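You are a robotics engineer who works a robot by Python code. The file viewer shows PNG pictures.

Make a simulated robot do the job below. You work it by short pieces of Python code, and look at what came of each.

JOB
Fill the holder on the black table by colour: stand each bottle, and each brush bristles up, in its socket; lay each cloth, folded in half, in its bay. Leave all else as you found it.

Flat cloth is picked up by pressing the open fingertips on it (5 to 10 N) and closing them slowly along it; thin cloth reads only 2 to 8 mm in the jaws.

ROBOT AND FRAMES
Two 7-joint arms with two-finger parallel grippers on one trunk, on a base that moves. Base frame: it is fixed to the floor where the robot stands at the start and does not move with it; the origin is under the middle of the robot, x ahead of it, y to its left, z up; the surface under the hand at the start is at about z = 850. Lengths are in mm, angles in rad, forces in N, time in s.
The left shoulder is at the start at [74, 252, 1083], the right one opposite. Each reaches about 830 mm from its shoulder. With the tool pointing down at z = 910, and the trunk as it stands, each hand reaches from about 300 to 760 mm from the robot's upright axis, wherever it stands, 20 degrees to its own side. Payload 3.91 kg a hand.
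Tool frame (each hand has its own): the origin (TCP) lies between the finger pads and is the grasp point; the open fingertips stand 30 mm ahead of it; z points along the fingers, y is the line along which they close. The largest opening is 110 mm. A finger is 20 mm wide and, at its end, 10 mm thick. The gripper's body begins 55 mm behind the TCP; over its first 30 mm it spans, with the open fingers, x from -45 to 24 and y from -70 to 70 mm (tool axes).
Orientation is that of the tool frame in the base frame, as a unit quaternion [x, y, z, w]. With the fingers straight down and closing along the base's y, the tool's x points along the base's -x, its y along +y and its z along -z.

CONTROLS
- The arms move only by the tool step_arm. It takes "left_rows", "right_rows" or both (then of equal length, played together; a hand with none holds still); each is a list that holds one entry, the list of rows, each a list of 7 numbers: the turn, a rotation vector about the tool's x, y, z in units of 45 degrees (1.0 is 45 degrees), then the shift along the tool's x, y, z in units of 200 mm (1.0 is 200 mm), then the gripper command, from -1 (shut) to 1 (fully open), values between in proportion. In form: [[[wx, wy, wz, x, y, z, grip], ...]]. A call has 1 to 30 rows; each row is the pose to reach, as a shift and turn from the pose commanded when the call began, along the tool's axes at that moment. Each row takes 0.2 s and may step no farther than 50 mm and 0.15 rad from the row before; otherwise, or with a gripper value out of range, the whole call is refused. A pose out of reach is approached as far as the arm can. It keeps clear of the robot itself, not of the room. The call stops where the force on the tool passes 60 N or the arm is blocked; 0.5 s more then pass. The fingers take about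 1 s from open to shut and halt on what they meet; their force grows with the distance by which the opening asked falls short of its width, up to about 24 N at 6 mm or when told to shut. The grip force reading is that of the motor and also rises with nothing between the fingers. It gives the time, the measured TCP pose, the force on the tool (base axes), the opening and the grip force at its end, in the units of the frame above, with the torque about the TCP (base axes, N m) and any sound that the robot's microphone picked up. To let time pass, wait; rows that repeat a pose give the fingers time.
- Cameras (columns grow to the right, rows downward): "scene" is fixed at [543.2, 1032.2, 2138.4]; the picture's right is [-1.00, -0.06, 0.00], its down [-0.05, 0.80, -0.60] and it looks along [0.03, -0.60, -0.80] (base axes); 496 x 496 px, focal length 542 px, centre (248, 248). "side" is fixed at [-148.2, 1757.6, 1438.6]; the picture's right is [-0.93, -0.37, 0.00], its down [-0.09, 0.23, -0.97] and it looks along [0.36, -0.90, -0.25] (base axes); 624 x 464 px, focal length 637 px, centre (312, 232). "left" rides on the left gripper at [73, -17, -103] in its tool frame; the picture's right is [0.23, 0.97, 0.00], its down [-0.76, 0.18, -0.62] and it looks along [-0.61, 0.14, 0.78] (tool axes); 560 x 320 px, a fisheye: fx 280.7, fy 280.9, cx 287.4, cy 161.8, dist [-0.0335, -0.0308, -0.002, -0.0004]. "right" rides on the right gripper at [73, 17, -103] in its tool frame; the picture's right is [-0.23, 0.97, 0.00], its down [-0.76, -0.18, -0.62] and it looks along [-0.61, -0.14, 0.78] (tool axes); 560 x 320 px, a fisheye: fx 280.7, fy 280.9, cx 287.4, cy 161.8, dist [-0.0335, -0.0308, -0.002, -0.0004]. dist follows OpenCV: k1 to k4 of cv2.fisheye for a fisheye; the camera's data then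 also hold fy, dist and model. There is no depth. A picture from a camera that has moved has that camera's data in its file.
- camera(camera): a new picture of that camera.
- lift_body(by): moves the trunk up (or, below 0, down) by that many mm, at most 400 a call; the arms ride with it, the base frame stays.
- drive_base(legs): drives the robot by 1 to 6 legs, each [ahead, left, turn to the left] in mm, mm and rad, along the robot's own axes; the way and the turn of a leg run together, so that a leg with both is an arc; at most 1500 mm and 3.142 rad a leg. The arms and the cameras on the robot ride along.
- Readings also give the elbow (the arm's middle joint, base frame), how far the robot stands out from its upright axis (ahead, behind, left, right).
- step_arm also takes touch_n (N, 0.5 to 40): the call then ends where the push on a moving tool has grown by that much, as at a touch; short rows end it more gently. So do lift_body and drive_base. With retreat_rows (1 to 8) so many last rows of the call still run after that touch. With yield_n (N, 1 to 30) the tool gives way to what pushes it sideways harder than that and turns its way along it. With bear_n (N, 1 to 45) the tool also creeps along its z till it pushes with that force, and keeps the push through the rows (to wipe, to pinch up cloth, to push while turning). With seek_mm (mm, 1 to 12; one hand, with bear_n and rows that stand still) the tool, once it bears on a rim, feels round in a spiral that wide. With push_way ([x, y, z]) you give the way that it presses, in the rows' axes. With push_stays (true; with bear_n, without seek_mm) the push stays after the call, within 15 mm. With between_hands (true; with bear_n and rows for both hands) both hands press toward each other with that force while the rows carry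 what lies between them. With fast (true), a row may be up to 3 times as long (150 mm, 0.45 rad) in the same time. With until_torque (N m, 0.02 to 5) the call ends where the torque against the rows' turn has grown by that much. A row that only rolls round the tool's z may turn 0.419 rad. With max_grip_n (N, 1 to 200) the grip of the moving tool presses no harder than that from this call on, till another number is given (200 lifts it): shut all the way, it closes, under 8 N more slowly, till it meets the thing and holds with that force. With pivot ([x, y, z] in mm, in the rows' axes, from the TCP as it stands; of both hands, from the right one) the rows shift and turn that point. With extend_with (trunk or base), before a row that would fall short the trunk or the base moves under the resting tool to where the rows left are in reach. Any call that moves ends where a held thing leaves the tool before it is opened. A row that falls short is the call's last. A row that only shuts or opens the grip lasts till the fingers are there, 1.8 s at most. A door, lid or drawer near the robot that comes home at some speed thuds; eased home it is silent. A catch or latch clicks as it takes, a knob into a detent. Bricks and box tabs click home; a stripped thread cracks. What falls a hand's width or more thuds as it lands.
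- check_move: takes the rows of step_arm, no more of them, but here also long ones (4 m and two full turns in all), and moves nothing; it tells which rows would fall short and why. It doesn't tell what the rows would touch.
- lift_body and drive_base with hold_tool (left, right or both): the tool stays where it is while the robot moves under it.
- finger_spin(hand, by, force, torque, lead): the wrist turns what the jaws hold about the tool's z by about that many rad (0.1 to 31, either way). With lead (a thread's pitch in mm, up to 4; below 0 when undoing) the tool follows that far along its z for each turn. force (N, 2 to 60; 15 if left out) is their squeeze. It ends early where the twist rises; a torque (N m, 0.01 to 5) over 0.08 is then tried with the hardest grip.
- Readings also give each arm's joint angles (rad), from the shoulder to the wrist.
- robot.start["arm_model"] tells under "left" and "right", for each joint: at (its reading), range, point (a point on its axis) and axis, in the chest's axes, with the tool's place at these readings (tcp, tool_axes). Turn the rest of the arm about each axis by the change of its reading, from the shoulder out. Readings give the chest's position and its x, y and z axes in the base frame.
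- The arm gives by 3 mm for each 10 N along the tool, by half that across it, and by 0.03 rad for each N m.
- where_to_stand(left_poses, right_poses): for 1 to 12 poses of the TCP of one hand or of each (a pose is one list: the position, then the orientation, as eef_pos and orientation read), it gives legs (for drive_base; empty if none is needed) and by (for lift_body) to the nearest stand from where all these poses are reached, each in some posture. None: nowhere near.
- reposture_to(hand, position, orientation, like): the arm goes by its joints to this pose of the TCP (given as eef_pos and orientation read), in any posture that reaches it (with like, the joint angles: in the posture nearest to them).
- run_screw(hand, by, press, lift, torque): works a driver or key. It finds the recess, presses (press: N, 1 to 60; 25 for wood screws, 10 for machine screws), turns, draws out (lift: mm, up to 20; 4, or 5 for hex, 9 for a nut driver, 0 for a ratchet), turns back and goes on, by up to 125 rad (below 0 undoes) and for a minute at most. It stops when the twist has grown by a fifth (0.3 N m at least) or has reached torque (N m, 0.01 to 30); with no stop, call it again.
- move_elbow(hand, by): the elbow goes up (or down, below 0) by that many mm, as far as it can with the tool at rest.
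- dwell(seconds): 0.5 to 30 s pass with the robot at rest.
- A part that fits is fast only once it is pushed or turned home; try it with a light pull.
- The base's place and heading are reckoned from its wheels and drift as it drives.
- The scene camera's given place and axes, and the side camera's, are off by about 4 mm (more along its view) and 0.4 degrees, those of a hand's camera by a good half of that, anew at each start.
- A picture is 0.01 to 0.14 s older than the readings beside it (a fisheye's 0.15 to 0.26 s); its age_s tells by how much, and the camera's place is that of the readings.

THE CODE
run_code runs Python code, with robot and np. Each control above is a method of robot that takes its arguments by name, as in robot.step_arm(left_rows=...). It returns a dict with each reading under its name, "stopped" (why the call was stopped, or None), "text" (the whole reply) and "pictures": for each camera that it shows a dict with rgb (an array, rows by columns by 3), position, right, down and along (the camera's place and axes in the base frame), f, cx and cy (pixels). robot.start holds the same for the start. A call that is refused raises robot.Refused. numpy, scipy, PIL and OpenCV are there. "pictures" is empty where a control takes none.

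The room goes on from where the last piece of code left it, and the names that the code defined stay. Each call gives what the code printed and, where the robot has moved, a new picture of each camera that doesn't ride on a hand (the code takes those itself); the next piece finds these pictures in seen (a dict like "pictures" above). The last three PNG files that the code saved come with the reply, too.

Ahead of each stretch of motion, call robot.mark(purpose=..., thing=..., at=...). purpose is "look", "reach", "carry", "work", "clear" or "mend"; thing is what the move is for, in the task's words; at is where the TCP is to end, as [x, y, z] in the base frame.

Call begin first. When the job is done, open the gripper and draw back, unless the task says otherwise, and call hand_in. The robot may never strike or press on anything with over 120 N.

Request:
begin()

```text
The code runs in /workdir/runs/start0.
clock: 0.0
left_eef_pos: [430.3, -30.4, 1079.9]
left_orientation: [0.001, 1.0, 0.004, 0.002]
left_contact_force: [0.0, 0.0, 0.0]
left_wrist_torque: [0.0, 0.0, 0.0]
left_finger_gap: 110.0
left_grip_force: 0.0
left_joint angles: [2.314, 0.093, -1.234, 1.585, -1.354, 1.925, -1.58]
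left_elbow: [399.1, 253.9, 1160.1]
right_eef_pos: [392.8, -471.0, 1109.8]
right_orientation: [0.002, 1.0, -0.002, -0.004]
right_contact_force: [0.0, 0.0, 0.0]
right_wrist_torque: [0.0, 0.0, 0.0]
right_finger_gap: 110.0
right_grip_force: 0.1
right_joint angles: [0.492, 1.969, 0.396, 1.803, 2.047, -1.794, 0.379]
right_elbow: [108.1, -554.0, 1220.9]
trunk travel left (down, up): [-346.0, 168.0]
robot x, y, heading: [0.3, 1.8, -0.002]
stands out: [490.0, 310.0, 320.0, 630.0]
chest position: [56.6, 0.1, 1092.8]
chest axes: [[0.8575, 0.0, -0.5146], [0.0, 1.0, 0.0], [0.5146, 0.0, 0.8575]]
at 0 s; pictures: scene, side
```

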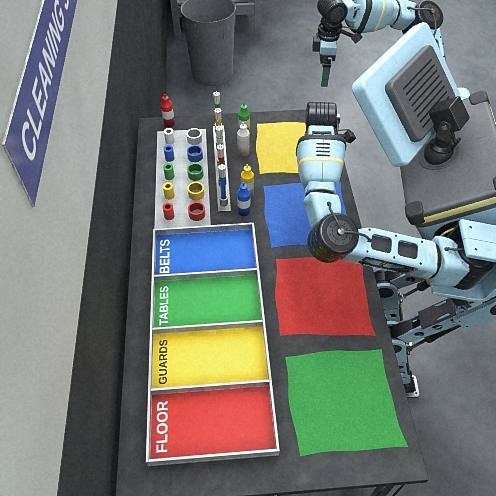

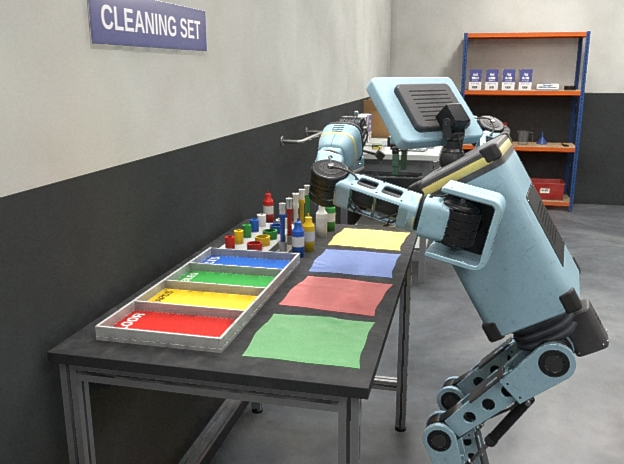

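```python
import numpy as np, cv2
from PIL import Image
print(robot.start.keys())
P={}
for c in ['scene','side','left','right']:
    r=robot.camera(camera=c)
    p=r['pictures'][c]; P[c]=p
    print(c,{k:v for k,v in p.items() if k!='rgb'})
def save(im,name,s=1,box=None):
    a=im['rgb'] if isinstance(im,dict) else im
    a=np.asarray(a).astype(np.uint8)
    if box: a=a[box[1]:box[3],box[0]:box[2]]
    if s!=1: a=cv2.resize(a,None,fx=s,fy=s,interpolation=cv2.INTER_CUBIC)
    Image.fromarray(a).save(name)
save(P['scene'],'a.png',6,(135,80,315,240))
save(P['left'],'b.png',2)
save(P['right'],'c.png',2)
print(robot.start['arm_model'])
```

```text
dict_keys(['stopped', 'text', 'clock', 'left_eef_pos', 'left_orientation', 'left_contact_force', 'left_wrist_torque', 'left_finger_gap', 'left_grip_force', 'left_joint angles', 'left_elbow', 'right_eef_pos', 'right_orientation', 'right_contact_force', 'right_wrist_torque', 'right_finger_gap', 'right_grip_force', 'right_joint angles', 'right_elbow', 'trunk travel left (down, up)', 'robot x, y, heading', 'stands out', 'chest position', 'chest axes', 'pictures', 'arm_model'])
scene {'position': array([ 543.2, 1032.2, 2138.4]), 'right': array([-0.9983, -0.0575,  0.    ]), 'down': array([-0.046 ,  0.7979, -0.601 ]), 'along': array([ 0.0346, -0.6   , -0.7992]), 'f': 542.2, 'cx': 248.0, 'cy': 248.0, 'age_s': 0.092}
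side {'position': array([-148.2, 1757.6, 1438.6]), 'right': array([-0.9291, -0.3697,  0.    ]), 'down': array([-0.0923,  0.2319, -0.9684]), 'along': array([ 0.358 , -0.8997, -0.2496]), 'f': 637.4, 'cx': 312.0, 'cy': 232.0, 'age_s': 0.075}
left {'position': array([ 356.4,  -48.4, 1182.3]), 'right': array([-0.2238,  0.9746,  0.0077]), 'down': array([0.7597, 0.1695, 0.6279]), 'along': array([ 0.6106,  0.1464, -0.7783]), 'f': 280.7, 'cx': 287.4, 'cy': 161.8, 'fy': 280.9, 'dist': array([-0.0335, -0.0308, -0.002 , -0.0004]), 'model': 'fisheye', 'age_s': 0.22}
right {'position': array([ 320.9, -453.6, 1213.3]), 'right': array([ 0.2324,  0.9727, -0.0047]), 'down': array([ 0.7656, -0.1798,  0.6176]), 'along': array([ 0.5999, -0.1471, -0.7864]), 'f': 280.7, 'cx': 287.4, 'cy': 161.8, 'fy': 280.9, 'dist': array([-0.0335, -0.0308, -0.002 , -0.0004]), 'model': 'fisheye', 'age_s': 0.209}
{'left': {'at': [2.31413, 0.09215, -1.23342, 1.58406, -1.3542, 1.92545, -1.57935], 'range': [[-1.15192, 2.96706], [-0.40143, 2.56563], [-2.56563, 2.56563], [0.03491, 2.51327], [-2.86234, 2.86234], [-2.00713, 2.00713], [-3.00197, 3.00197]], 'point': [[20.0, 182.0, 0.0], [20.0, 252.0, 0.0], [93.2, 261.2, 67.3], [259.2, 254.4, 233.3], [264.4, 164.3, 282.5], [228.9, -32.2, 343.8], [257.3, -31.7, 296.7]], 'axis': [[0.0, -1.0, 0.0], [-0.6768, 0.0, 0.7362], [-0.7331, -0.0919, -0.6739], [0.661, -0.3296, -0.6741], [0.1699, 0.9408, -0.2934], [0.8559, 0.0067, 0.5171], [-0.5171, -0.0088, 0.8559]], 'slides': [False, False, False, False, False, False, False], 'tcp': [327.1, -30.5, 181.2], 'tool_axes': [[-0.8559, 0.0018, -0.5171], [-0.003, 1.0, 0.0085], [0.5171, 0.0088, -0.8559]]}, 'right': {'at': [0.49201, 1.96908, 0.39584, 1.80275, 2.04797, -1.79472, 0.37839], 'range': [[-1.15192, 2.96706], [-0.40143, 2.56563], [-2.56563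, 2.56563], [0.03491, 2.51327], [-2.86234, 2.86234], [-2.00713, 2.00713], [-3.00197, 3.00197]], 'point': [[20.0, -182.0, 0.0], [20.0, -252.0, 0.0], [1.7, -344.0, 34.1], [-21.6, -554.3, 136.2], [43.4, -545.0, 215.3], [183.4, -470.4, 351.2], [211.2, -470.5, 303.8]], 'axis': [[0.0, -1.0, 0.0], [-0.8814, 0.0, -0.4724], [-0.1832, -0.9218, 0.3418], [-0.7416, 0.3578, 0.5674], [0.6701, 0.3574, 0.6505], [0.314, -0.9307, 0.1878], [0.507, -0.0029, -0.8619]], 'slides': [False, False, False, False, False, False, False], 'tcp': [279.7, -470.9, 187.4], 'tool_axes': [[-0.8619, 0.0038, -0.507], [0.0048, 1.0, -0.0006], [0.507, -0.0029, -0.8619]]}}
at 0 s; pictures: a.png, b.png, c.png
```

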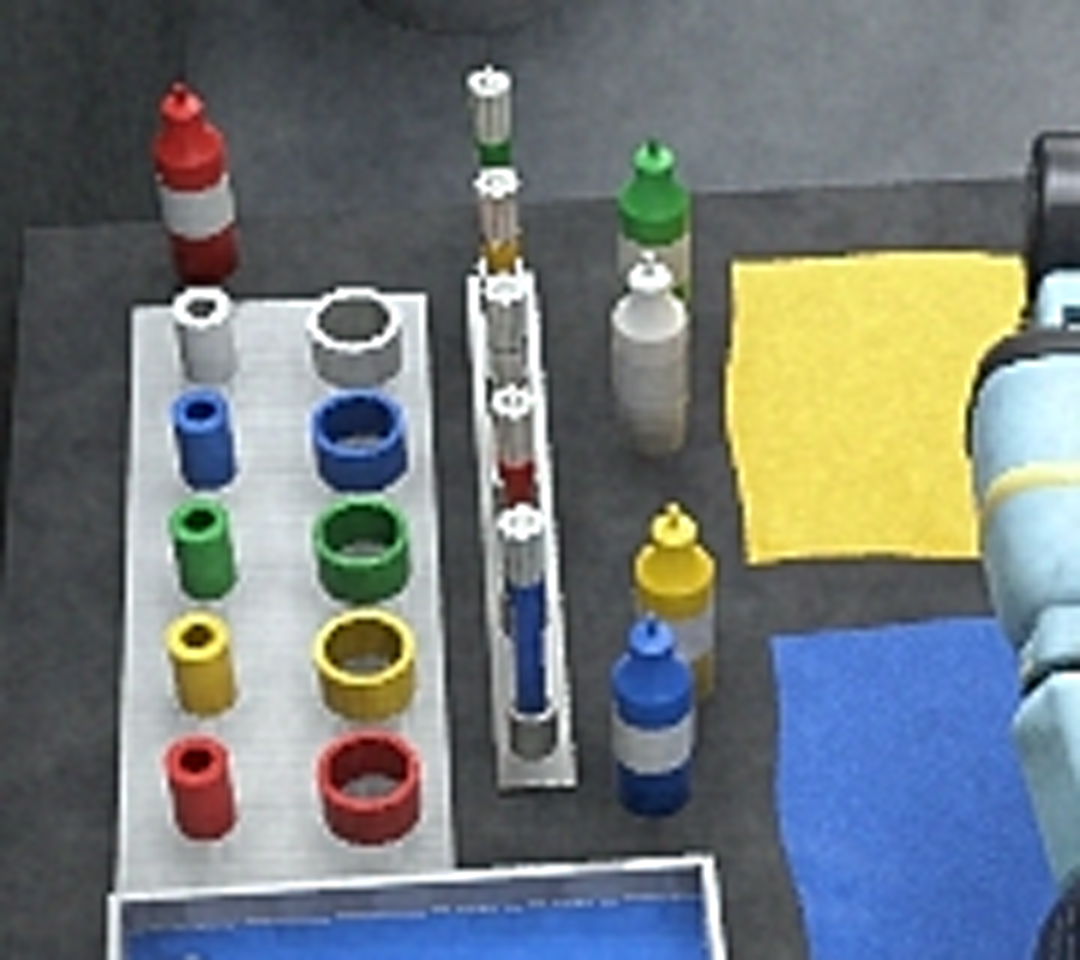

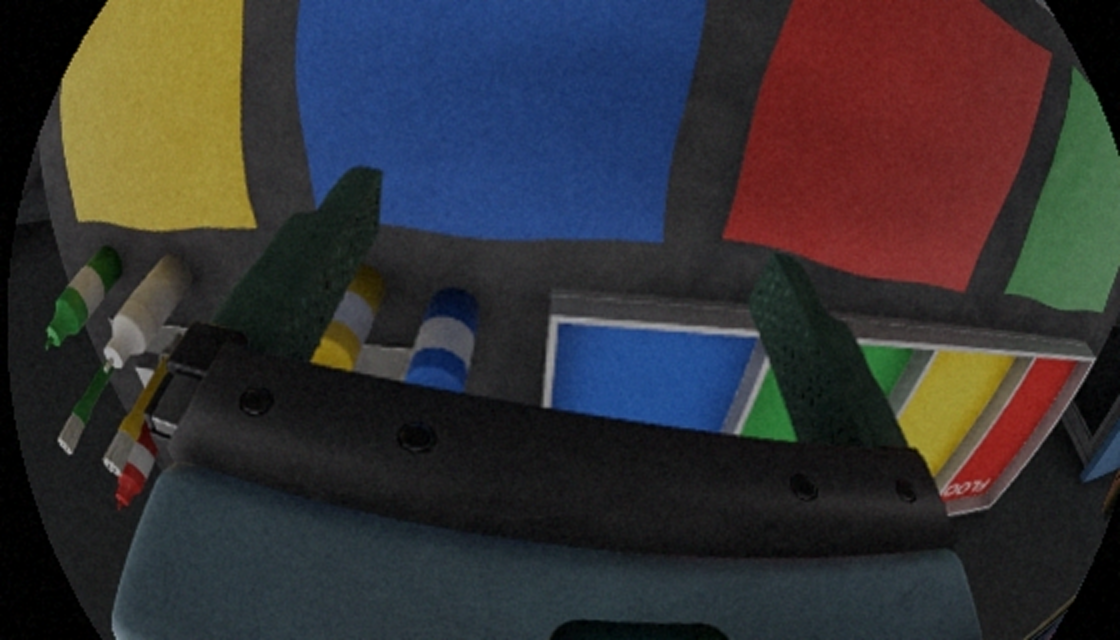

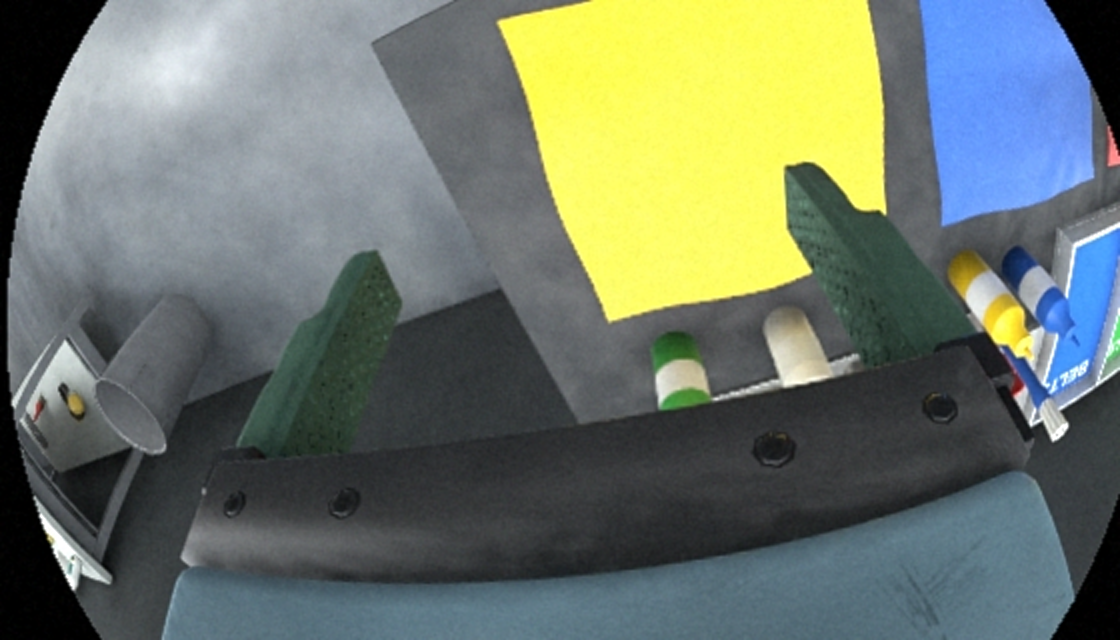

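```python
from scipy.spatial.transform import Rotation as Rot, Slerp
from scipy.optimize import least_squares
def snap(c,n=4):
    ims=[]
    for i in range(n):
        p=robot.camera(camera=c)['pictures'][c]; ims.append(p['rgb'].astype(float))
    p=dict(p); p['rgb']=np.clip(np.mean(ims,0)+.5,0,255).astype(np.uint8); return p
def ray(p,u,v):
    x=(u-p['cx'])/p['f']; y=(v-p['cy'])/p.get('fy',p['f'])
    if p.get('model')=='fisheye':
        td=np.hypot(x,y); t=td; k=p['dist']
        for _ in range(30):
            f=t*(1+k[0]*t**2+k[1]*t**4+k[2]*t**6+k[3]*t**8)-td
            df=1+3*k[0]*t**2+5*k[1]*t**4+7*k[2]*t**6+9*k[3]*t**8
            t-=f/df
        s=np.sin(t)/td if td>1e-9 else 1
        d=p['right']*x*s+p['down']*y*s+p['along']*np.cos(t)
    else: d=p['right']*x+p['down']*y+p['along']
    return d/np.linalg.norm(d)
def proj(p,X):
    X=np.asarray(X,float); d=X-p['position']
    x=d@p['right']; y=d@p['down']; z=d@p['along']
    if p.get('model')=='fisheye':
        r=np.hypot(x,y); t=np.arctan2(r,z); k=p['dist']
        td=t*(1+k[0]*t**2+k[1]*t**4+k[2]*t**6+k[3]*t**8)
        s=td/np.maximum(r,1e-9)
        return np.stack([p['cx']+p['f']*x*s,p['cy']+p['fy']*y*s],-1)
    return np.stack([p['cx']+p['f']*x/z,p['cy']+p['f']*y/z],-1)
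def onz(p,u,v,z):
    d=ray(p,u,v); return p['position']+d*(z-p['position'][2])/d[2]
def tri(obs):
    A=np.zeros((3,3));b=np.zeros(3)
    for p,u,v in obs:
        d=ray(p,u,v); M=np.eye(3)-np.outer(d,d); A+=M; b+=M@p['position']
    X=np.linalg.solve(A,b)
    return X,[np.round(proj(p,X)-[u,v],1) for p,u,v in obs]
def view(p,name,box=None,s=4,pts=None,step=10,gain=1):
    a=p['rgb']
    if box is None: box=(0,0,a.shape[1],a.shape[0])
    a=a[box[1]:box[3],box[0]:box[2]]
    a=np.clip(a.astype(float)*gain,0,255).astype(np.uint8)
    a=cv2.resize(a,None,fx=s,fy=s,interpolation=cv2.INTER_CUBIC).copy()
    T=lambda u,v:(int(round((u-box[0]+.5)*s-.5)),int(round((v-box[1]+.5)*s-.5)))
    for u in range((box[0]//step+1)*step,box[2],step):
        x,_=T(u,0); cv2.line(a,(x,0),(x,8),(255,0,255),1); cv2.putText(a,str(u),(x-12,20),0,.35,(255,0,255),1)
    for v in range((box[1]//step+1)*step,box[3],step):
        _,y=T(0,v); cv2.line(a,(0,y),(8,y),(255,0,255),1); cv2.putText(a,str(v),(10,y+4),0,.35,(255,0,255),1)
    if pts is not None:
        for q in np.reshape(pts,(-1,3)):
            u,v=proj(p,q); cv2.circle(a,T(u,v),2,(255,0,255),-1)
    Image.fromarray(a).save(name)
P0={c:snap(c,8) for c in ['scene','side','left','right']}
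view(P0['side'],'a.png',(200,170,420,300),6)
view(P0['scene'],'b.png',(120,200,440,496),4,step=20)
view(P0['side'],'c.png',(40,220,420,400),4,step=20)
```

```text
at 0 s; pictures: a.png, b.png, c.png
```

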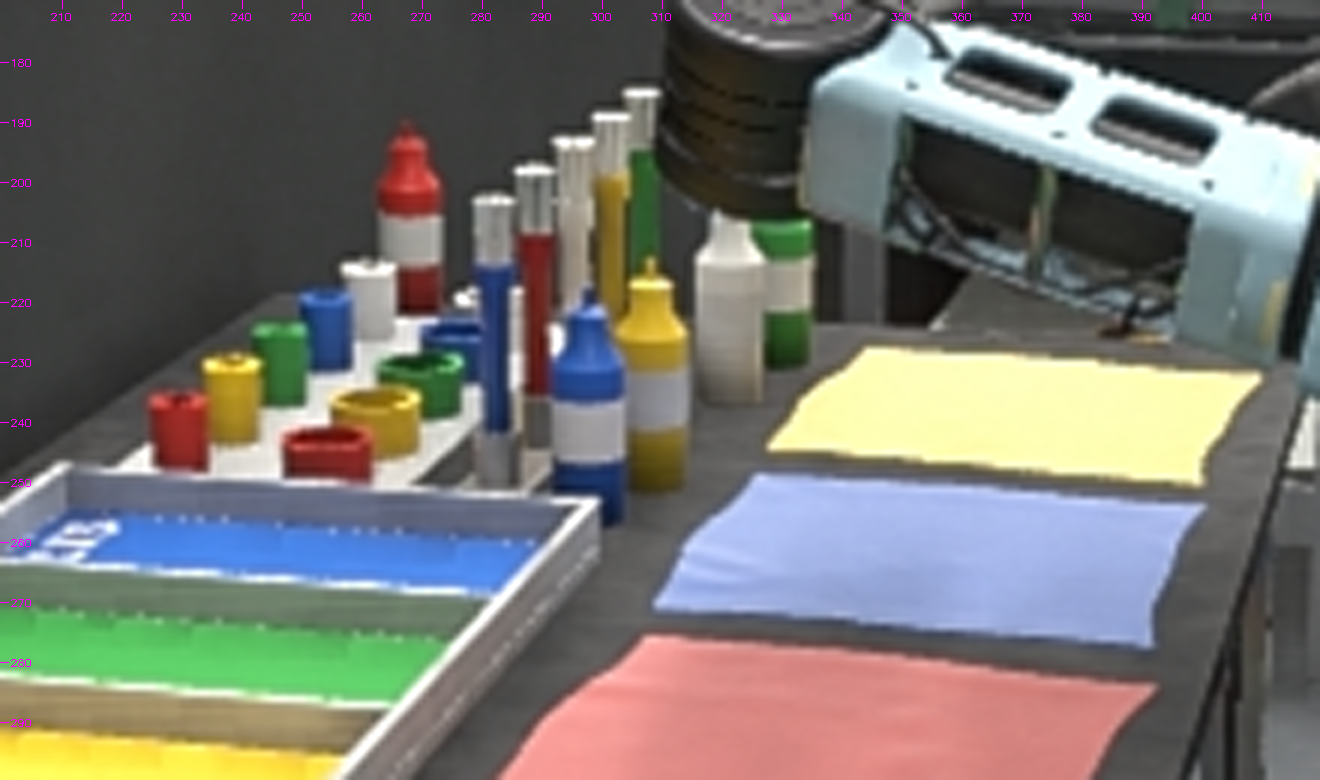

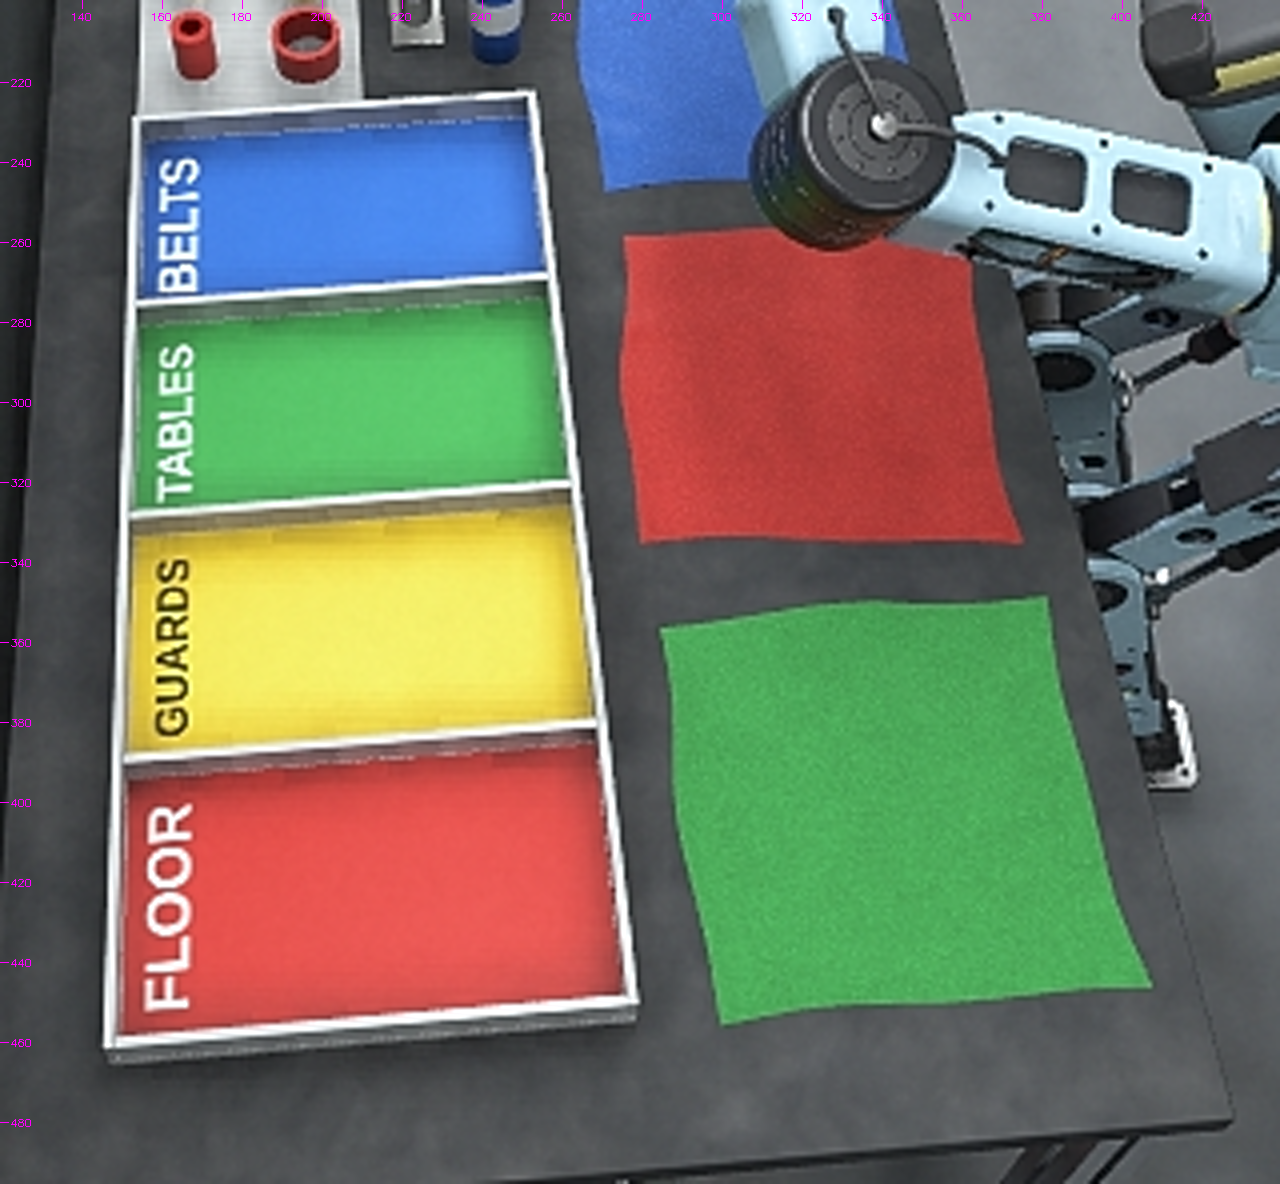

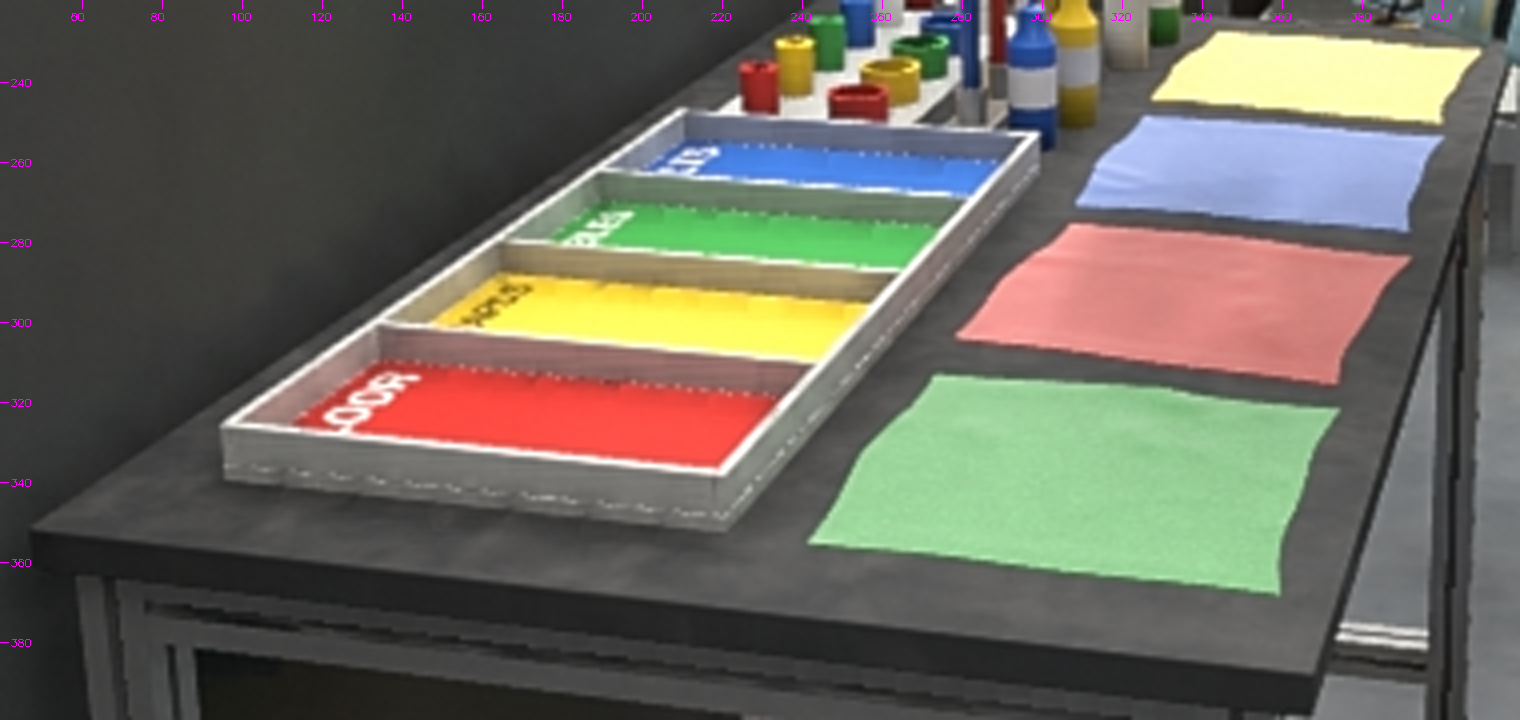

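```python
def px(box,s,x,y): return (box[0]+(x+.5)/s-.5, box[1]+(y+.5)/s-.5)
sc=lambda x,y:('scene',)+px((120,200),4,x,y)
sc6=lambda x,y:('scene',)+px((135,80),6,x,y)
sd=lambda x,y:('side',)+px((40,220),4,x,y)
sd6=lambda x,y:('side',)+px((200,170),6,x,y)
lf=lambda x,y:('left',)+px((0,0),2,x,y)
rt=lambda x,y:('right',)+px((0,0),2,x,y)
OB={
'g_far_r':[sc(661,629),sd(933,375),lf(1005,293)],
'g_near_r':[sc(1047,597),sd(1340,408),lf(1073,67)],
'g_near_l':[sc(1152,987),sd(1280,595)],
'g_far_l':[sc(721,1025),sd(808,543)],
'r_far_r':[sc(624,236),sd(1070,224),lf(724,238)],
'r_near_l':[sc(1022,543),sd(1337,384),lf(1052,53)],
'r_far_l':[sc(640,542),sd(956,338),lf(966,290)],
'b_far_l':[sc(605,191),sd(1075,206),lf(663,242),rt(1094,180)],
'b_far_r':[sc6(773,637),sd(1143,116),rt(943,226)],
'y_far_l':[sc6(749,563),sd(1152,100),lf(257,228)],
'y_far_r':[sc6(732,263),sd(1216,32),lf(78,221),rt(609,322)],
'y_near_r':[sd(1481,49),rt(498,21)],
't_far_r':[sc(133,116),sd(683,108)],
't_near_r':[sc(534,91),sd(1040,132),lf(552,316)],
't_near_l':[sc(638,1001),sd(722,473),lf(1093,358)],
't_far_l':[sc(105,1047),sd(220,425)],
'tab_nl':[sc(1234,1120),sd(1318,676)],
'botR_tip':[sc6(180,86),sd6(407,122),lf(121,506)],
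'botY_tip':[sc6(673,506),sd6(650,258),rt(1032,362)],
'botB_tip':[sc6(651,617),sd6(589,288),rt(1079,345)],
'botG_tip':[sc6(652,143),lf(46,349)],
'botW_tip':[sc6(648,256),lf(106,367)],
'brB':[sc6(521,522),sd6(494,199),rt(1059,433)],
'brR':[sc6(513,402),sd6(535,168)],
'brW':[sc6(505,290),sd6(574,141)],
'brY':[sc6(497,184),sd6(610,117),lf(112,467)],
'brG':[sc6(489,81),sd6(642,92),lf(65,447)],
'sR':[sc6(197,760),sd6(179,398)],
'sY':[sc6(198,636),sd6(232,360)],
'sG':[sc6(199,520),sd6(279,328)],
'sB':[sc6(201,411),sd6(326,294)],
'sW':[sc6(202,307),sd6(368,264)],
'SR':[sc6(369,772),sd6(328,435)],
'SY':[sc6(365,650),sd6(376,395)],
'SG':[sc6(361,534),sd6(421,360)],
}
for k,o in OB.items():
    X,e=tri([(P0[c],u,v) for c,u,v in o]); print(k,X.round(1),[list(a) for a in e])
```

```text
g_far_r [488.4 411.8 847.9] [[np.float64(-1.9), np.float64(0.6)], [np.float64(1.4), np.float64(-0.5)], [np.float64(0.5), np.float64(-0.8)]]
g_near_r [238.4 374.8 849. ] [[np.float64(-2.3), np.float64(0.5)], [np.float64(0.7), np.float64(-0.2)], [np.float64(0.6), np.float64(-1.4)]]
g_near_l [196.6 622.8 849.7] [[np.float64(-1.1), np.float64(0.6)], [np.float64(1.3), np.float64(-0.5)]]
g_far_l [446.8 658.7 849.8] [[np.float64(-0.9), np.float64(0.6)], [np.float64(1.1), np.float64(-0.3)]]
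r_far_r [520.8 100.3 846.8] [[np.float64(-1.7), np.float64(0.9)], [np.float64(1.9), np.float64(-0.5)], [np.float64(0.2), np.float64(0.2)]]
r_near_l [250.3 335.7 848.1] [[np.float64(-1.9), np.float64(0.5)], [np.float64(1.2), np.float64(-0.2)], [np.float64(0.5), np.float64(-0.6)]]
r_far_l [501.6 350.2 848.7] [[np.float64(-1.2), np.float64(0.7)], [np.float64(1.1), np.float64(-0.5)], [np.float64(0.1), np.float64(-0.4)]]
b_far_l [534.8  59.6 847.7] [[np.float64(-1.3), np.float64(0.6)], [np.float64(1.4), np.float64(-0.8)], [np.float64(1.1), np.float64(0.7)], [np.float64(-0.6), np.float64(-0.5)]]
b_far_r [ 568.9 -186.6  848.6] [[np.float64(-1.7), np.float64(1.2)], [np.float64(2.2), np.float64(-0.6)], [np.float64(0.2), np.float64(0.9)]]
y_far_l [ 583.5 -245.   845.7] [[np.float64(-1.4), np.float64(1.1)], [np.float64(1.8), np.float64(-0.5)], [np.float64(-0.3), np.float64(1.1)]]
y_far_r [ 606.4 -494.1  845.1] [[np.float64(-1.7), np.float64(1.4)], [np.float64(2.6), np.float64(-0.1)], [np.float64(-0.7), np.float64(2.3)], [np.float64(0.4), np.float64(0.1)]]
y_near_r [ 356.4 -511.8  846.9] [[np.float64(1.7), np.float64(0.2)], [np.float64(2.1), np.float64(3.9)]]
t_far_r [888.1  33.3 879. ] [[np.float64(-1.0), np.float64(0.6)], [np.float64(1.1), np.float64(-0.3)]]
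t_near_r [591.3  -8.1 879.3] [[np.float64(-1.2), np.float64(0.5)], [np.float64(1.4), np.float64(-0.2)], [np.float64(0.3), np.float64(0.5)]]
t_near_l [500.4 655.4 879.5] [[np.float64(-2.8), np.float64(-0.2)], [np.float64(0.7), np.float64(-0.3)], [np.float64(1.0), np.float64(-1.5)]]
t_far_l [794.1 699.5 878.5] [[np.float64(-1.1), np.float64(0.9)], [np.float64(1.4), np.float64(-0.2)]]
tab_nl [157.  692.5 846.5] [[np.float64(-0.5), np.float64(0.3)], [np.float64(0.7), np.float64(-0.2)]]
botR_tip [ 922.6 -480.5  970.1] [[np.float64(-1.9), np.float64(1.4)], [np.float64(2.1), np.float64(0.5)], [np.float64(-0.5), np.float64(1.8)]]
botY_tip [ 620.4 -151.9  977.8] [[np.float64(-1.7), np.float64(1.2)], [np.float64(1.6), np.float64(-1.0)], [np.float64(-0.1), np.float64(-0.4)]]
botB_tip [625.3 -75.6 976.4] [[np.float64(-1.3), np.float64(1.3)], [np.float64(1.5), np.float64(-0.8)], [np.float64(-0.2), np.float64(0.3)]]
botG_tip [ 644.9 -444.9  974.5] [[np.float64(-0.2), np.float64(0.5)], [np.float64(-0.6), np.float64(0.1)]]
botW_tip [ 641.  -348.7  972.4] [[np.float64(-0.2), np.float64(1.1)], [np.float64(-1.6), np.float64(0.7)]]
brB [ 691.  -100.2 1014.3] [[np.float64(-1.7), np.float64(1.0)], [np.float64(1.6), np.float64(-0.6)], [np.float64(0.0), np.float64(0.0)]]
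brR [ 702.6 -183.  1015.4] [[np.float64(-1.7), np.float64(1.1)], [np.float64(1.7), np.float64(-0.7)]]
brW [ 714.4 -266.9 1015.1] [[np.float64(-1.7), np.float64(1.1)], [np.float64(1.7), np.float64(-0.7)]]
brY [ 727.6 -358.3 1010.3] [[np.float64(-1.8), np.float64(0.8)], [np.float64(2.1), np.float64(-0.1)], [np.float64(0.3), np.float64(1.3)]]
brG [ 740.6 -444.4 1010.3] [[np.float64(-2.0), np.float64(1.0)], [np.float64(2.3), np.float64(-0.0)], [np.float64(0.1), np.float64(1.5)]]
sR [853.5 -35.9 901.9] [[np.float64(-1.5), np.float64(1.0)], [np.float64(1.6), np.float64(-0.5)]]
sY [ 865.5 -120.2  902.6] [[np.float64(-1.5), np.float64(0.9)], [np.float64(1.6), np.float64(-0.5)]]
sG [ 878.5 -205.2  901.3] [[np.float64(-1.8), np.float64(1.1)], [np.float64(1.8), np.float64(-0.6)]]
sB [ 889.2 -287.8  903.1] [[np.float64(-1.7), np.float64(1.0)], [np.float64(1.6), np.float64(-0.6)]]
sW [ 901.4 -372.   903.4] [[np.float64(-1.7), np.float64(1.1)], [np.float64(1.7), np.float64(-0.6)]]
SR [768.3 -46.4 886.7] [[np.float64(-1.4), np.float64(0.9)], [np.float64(1.4), np.float64(-0.5)]]
SY [ 779.9 -129.6  887.8] [[np.float64(-1.3), np.float64(0.8)], [np.float64(1.4), np.float64(-0.5)]]
SG [ 792.2 -215.2  887.1] [[np.float64(-1.3), np.float64(0.8)], [np.float64(1.3), np.float64(-0.5)]]
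at 0 s; pictures: none, as the robot has not moved
```

```python
np.set_printoptions(suppress=True,precision=1,linewidth=160)
def adj(p,d):
    q=dict(p); R=Rot.from_rotvec(d[3:6]).as_matrix()
    q['position']=p['position']+d[:3]
    for k in ['right','down','along']: q[k]=R@p[k]
    return q
cams=['scene','side','left','right']
keys=list(OB)
X0=np.array([tri([(P0[c],u,v) for c,u,v in OB[k]])[0] for k in keys])
def res(z):
    C={c:adj(P0[c],z[6*i:6*i+6]) for i,c in enumerate(cams)}
    X=z[24:].reshape(-1,3); r=[]
    for k,x in zip(keys,X):
        for c,u,v in OB[k]: r+=list((proj(C[c],x)-[u,v])/(0.4 if c in('scene','side') else 0.8))
        if k[:2] in('g_','r_','b_','y_'): r.append((x[2]-851)/1.0)
    for i,c in enumerate(cams):
        r+=list(z[6*i:6*i+3]/(4 if i<2 else 3)); r+=list(z[6*i+3:6*i+6]/(0.006 if i<2 else 0.005))
    return np.array(r)
s=least_squares(res,np.r_[np.zeros(24),X0.ravel()],loss='soft_l1',x_scale='jac')
D={c:s.x[6*i:6*i+6] for i,c in enumerate(cams)}
for c in cams: print(c,D[c][:3],np.degrees(D[c][3:]).round(2).tolist())
C0={c:adj(P0[c],D[c]) for c in cams}
XB=dict(zip(keys,s.x[24:].reshape(-1,3)))
for k in keys: print(k,XB[k],np.array([proj(C0[c],XB[k])-[u,v] for c,u,v in OB[k]]).ravel())
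def ortho(p,name,z=851,xr=(100,1000),yr=(-600,800),s=1,pts=None,grid=50,gain=1):
    # picture up = +x, left = +y
    xs=np.arange(xr[1],xr[0],-1/s); ys=np.arange(yr[1],yr[0],-1/s)
    G=np.stack(np.meshgrid(xs,ys,indexing='ij')+(np.full((len(xs),len(ys)),z),) if isinstance(np.meshgrid(xs,ys),tuple) else np.meshgrid(xs,ys,indexing='ij')+[np.full((len(xs),len(ys)),z)],-1)
    uv=proj(p,G).astype(np.float32)
    a=cv2.remap(p['rgb'],uv[...,0],uv[...,1],cv2.INTER_CUBIC)
    a=np.clip(a.astype(float)*gain,0,255).astype(np.uint8)
    raw=a.copy()
    for x in range(-(-xr[0]//grid)*grid,xr[1],grid):
        r=int((xr[1]-x)*s); a[r:r+1,::4]=(255,0,255); cv2.putText(a,str(x),(2,r-2),0,.4,(255,0,255),1)
    for y in range(-(-yr[0]//grid)*grid,yr[1],grid):
        c=int((yr[1]-y)*s); a[::4,c:c+1]=(255,0,255); cv2.putText(a,str(y),(c+2,12),0,.4,(255,0,255),1)
    if pts is not None:
        for q in pts: cv2.circle(a,(int((yr[1]-q[1])*s),int((xr[1]-q[0])*s)),3,(0,255,255),-1)
    if name: Image.fromarray(a).save(name)
    return raw
_=ortho(C0['scene'],'a.png',grid=100)
```

```text
scene [ 0.3 -2.9 -0.9] [0.06, -0.01, 0.06]
side [1.3 1.7 0.5] [-0.1, -0.1, -0.31]
left [-2.6  0.4  5.1] [-0.27, -0.07, 0.38]
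right [ 1.2  0.1 -0.4] [-0.05, -0.05, 0.19]
g_far_r [485.4 410.9 851. ] [-0.2  0.2  0.3 -0.1 -0.1 -0. ]
g_near_r [235.  373.3 851.3] [-0.2  0.  -0.   0.1  0.4 -0.8]
g_near_l [195.7 620.3 850.7] [-0.1  0.1  0.1 -0.2]
g_far_l [445.9 656.2 851.5] [ 0.  -0.1 -0.1  0.2]
r_far_r [517.9 100.1 850.7] [-0.2  0.2  0.3 -0.3  0.   0.1]
r_near_l [247.6 334.3 850.7] [-0.1 -0.   0.1 -0.   0.2  0.3]
r_far_l [499.  348.9 851.3] [ 0.3  0.1 -0.1  0.  -1.   0.1]
b_far_l [532.3  58.5 850.5] [ 0.1 -0.1 -0.3 -0.3  0.1  0.1  0.  -0.7]
b_far_r [ 566.  -188.7  851.2] [-0.3  0.1  0.6  0.   0.   0.2]
y_far_l [ 580.7 -244.6  850.8] [-0.   0.  -0.1 -0.4  0.1 -0.4]
y_far_r [ 603.2 -493.   850.9] [-0.3  0.1  0.6 -0.  -0.4  0.2  0.2  0. ]
y_near_r [ 351.9 -512.4  851.4] [0.1 0.3 0.  0.2]
t_far_r [884.1  34.1 884. ] [ 0.4 -0.2 -0.7  0.1]
t_near_r [588.6  -7.9 883.5] [ 0.2 -0.3 -0.4  0.1  0.1 -0.2]
t_near_l [496.1 655.5 883.6] [-0.4  0.1  0.2 -0.   0.9 -0.2]
t_far_l [791.9 697.7 882.7] [-0.1  0.1  0.1 -0. ]
tab_nl [156.1 689.8 847.2] [ 0.5 -0.2 -0.4  0.1]
botR_tip [ 915.9 -474.4  978.9] [-0.1  0.1  0.1  0.2 -1.   1. ]
botY_tip [ 617.4 -154.3  980. ] [-0.1  0.1  0.  -0.3 -0.1 -0.5]
botB_tip [622.6 -78.5 978.2] [ 0.2  0.1 -0.1 -0.  -0.3  0.3]
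botG_tip [ 645.6 -440.3  979.7] [ 0.1 -0.2  0.8 -0.1]
botW_tip [ 642.1 -347.3  976.3] [-0.   0.2 -0.5  0.1]
brB [ 687.7 -102.1 1016.5] [-0.  -0.1  0.   0.2  0.3  0.3]
brR [ 698.9 -184.  1018.3] [-0.  0.  0. -0.]
brW [ 710.5 -268.  1018. ] [-0.  0.  0. -0.]
brY [ 722.8 -354.  1016.7] [-0.  -0.1  0.1 -0.   0.3 -0.1]
brG [ 735.5 -439.1 1017.2] [-0.2  0.1  0.2 -0.1  0.   0. ]
sR [849.4 -36.  906.2] [ 0. -0. -0.  0.]
sY [ 861.2 -120.1  906.9] [ 0.1 -0.  -0.1  0. ]
sG [ 873.9 -205.   905.6] [-0.1  0.1  0.1 -0. ]
sB [ 884.5 -287.5  907.3] [ 0. -0. -0.  0.]
sW [ 896.5 -371.6  907.5] [-0.  0.  0. -0.]
SR [764.7 -46.9 890.5] [ 0.1 -0.1 -0.2  0.1]
SY [ 776.1 -129.9  891.6] [ 0.2 -0.1 -0.3  0.1]
SG [ 788.2 -215.2  890.9] [ 0.3 -0.1 -0.4  0.1]
at 0 s; pictures: a.png
```

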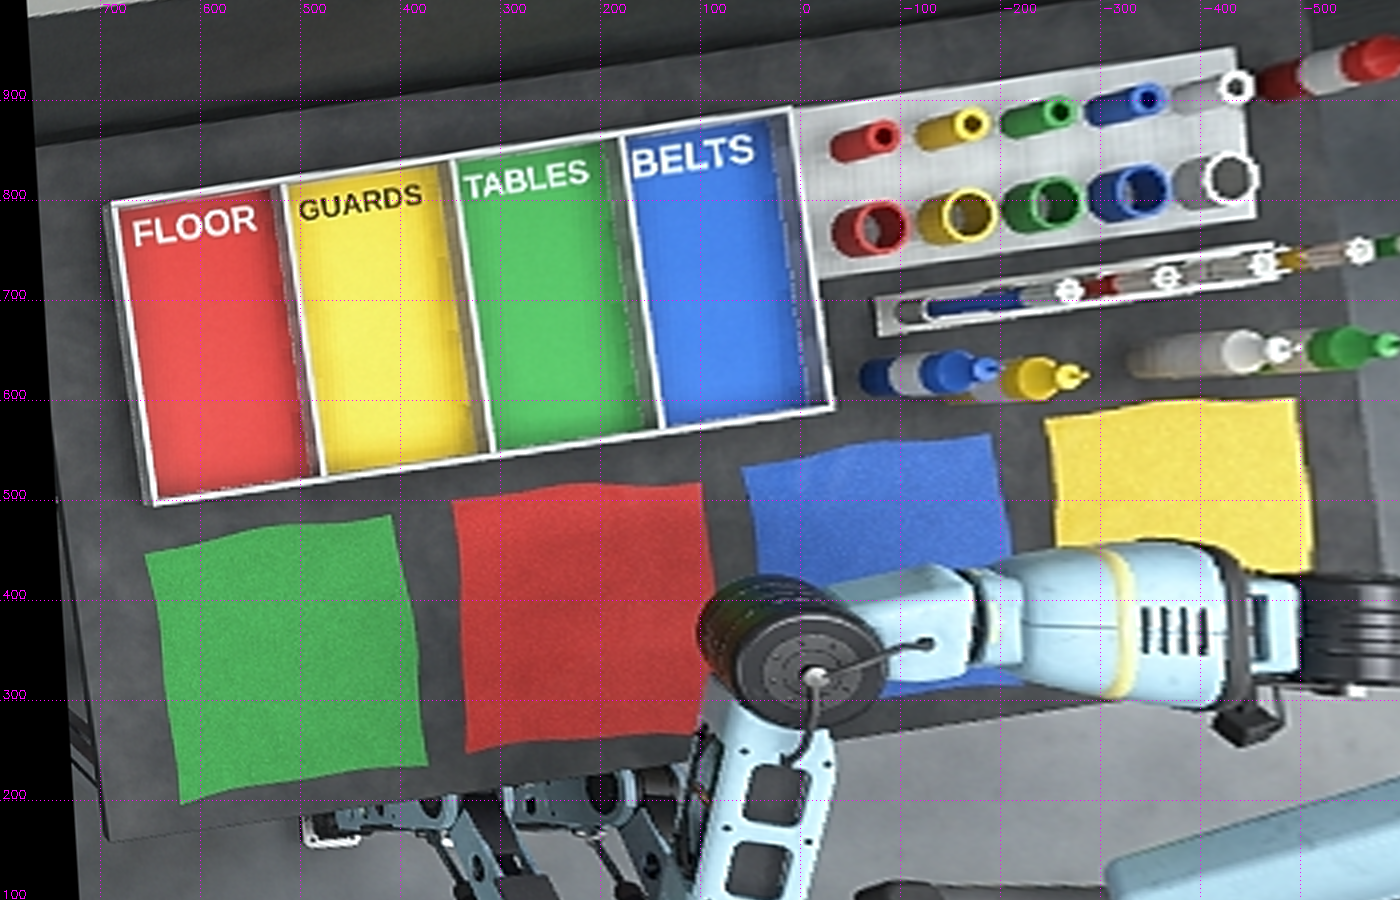

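```python
view(P0['side'],'a.png',(330,200,624,464),4,step=20,gain=1.5)
view(P0['left'],'b.png',(0,100,140,270),7,gain=1.8)
view(P0['right'],'c.png',(440,90,560,240),8)
def ony(p,u,v,y):
    d=ray(p,u,v); return p['position']+d*(y-p['position'][1])/d[1]
for nm,(u,v,y) in {'knee':(424,445,100),'hipfront':(478,335,110),'chestlow':(453,265,130),'chest2':(428,250,130),'hip':(553,362,110)}.items():
    print(nm,ony(C0['side'],u,v,y))
a=XB['t_near_l']-XB['t_near_r']; b=XB['t_far_l']-XB['t_far_r']; c=XB['sR']-XB['sW']; d=XB['brB']-XB['brG']
print([np.degrees(np.arctan2(-k[0],k[1])) for k in (a,b,c,d)])
TH=np.radians(7.93); U=np.array([np.cos(TH),np.sin(TH),0]); V=np.array([-np.sin(TH),np.cos(TH),0]); Z=np.array([0,0,1.])
def uv(X): X=np.asarray(X); return np.stack([X@U,X@V,X[...,2]],-1)
def W(u,v,z): return U*u+V*v+Z*z
for k in keys: print(k,uv(XB[k]))
```

```text
knee [151.7 100.  372.5]
hipfront [ 19.  110.  744.2]
chestlow [ 92.9 130.  939.1]
chest2 [160.6 130.  973.2]
hip [-174.8  110.   699.1]
[np.float64(7.943787106795518), np.float64(7.906502908490689), np.float64(7.976092607642805), np.float64(8.067866601577634)]
g_far_r [537.5 340.  851. ]
g_near_r [284.3 337.3 851.3]
g_near_l [279.4 587.3 850.7]
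g_far_l [532.2 588.4 851.5]
r_far_r [526.8  27.7 850.7]
r_near_l [291.4 296.9 850.7]
r_far_l [542.3 276.7 851.3]
b_far_l [535.3 -15.5 850.5]
b_far_r [ 534.5 -265.   851.2]
y_far_l [ 541.4 -322.4  850.8]
y_far_r [ 529.4 -571.5  850.9]
y_near_r [ 277.9 -556.1  851.4]
t_far_r [880.3 -88.2 884. ]
t_near_r [581.9 -89.  883.5]
t_near_l [581.7 580.8 883.6]
t_far_l [880.6 581.7 882.7]
tab_nl [249.7 661.7 847.2]
botR_tip [ 841.7 -596.2  978.9]
botY_tip [ 590.2 -238.   980. ]
botB_tip [ 605.8 -163.7  978.2]
botG_tip [ 578.7 -525.1  979.7]
botW_tip [ 588.1 -432.6  976.3]
brB [ 667.  -196.  1016.5]
brR [ 666.8 -278.7 1018.3]
brW [ 666.8 -363.5 1018. ]
brY [ 667.  -450.3 1016.7]
brG [ 667.8 -536.4 1017.2]
sR [ 836.4 -152.8  906.2]
sY [ 836.4 -237.8  906.9]
sG [ 837.3 -323.6  905.6]
sB [ 836.4 -406.7  907.3]
sW [ 836.6 -491.7  907.5]
SR [ 750.9 -152.   890.5]
SY [ 750.8 -235.7  891.6]
SG [ 751.  -321.9  890.9]
at 0 s; pictures: a.png, b.png, c.png
```

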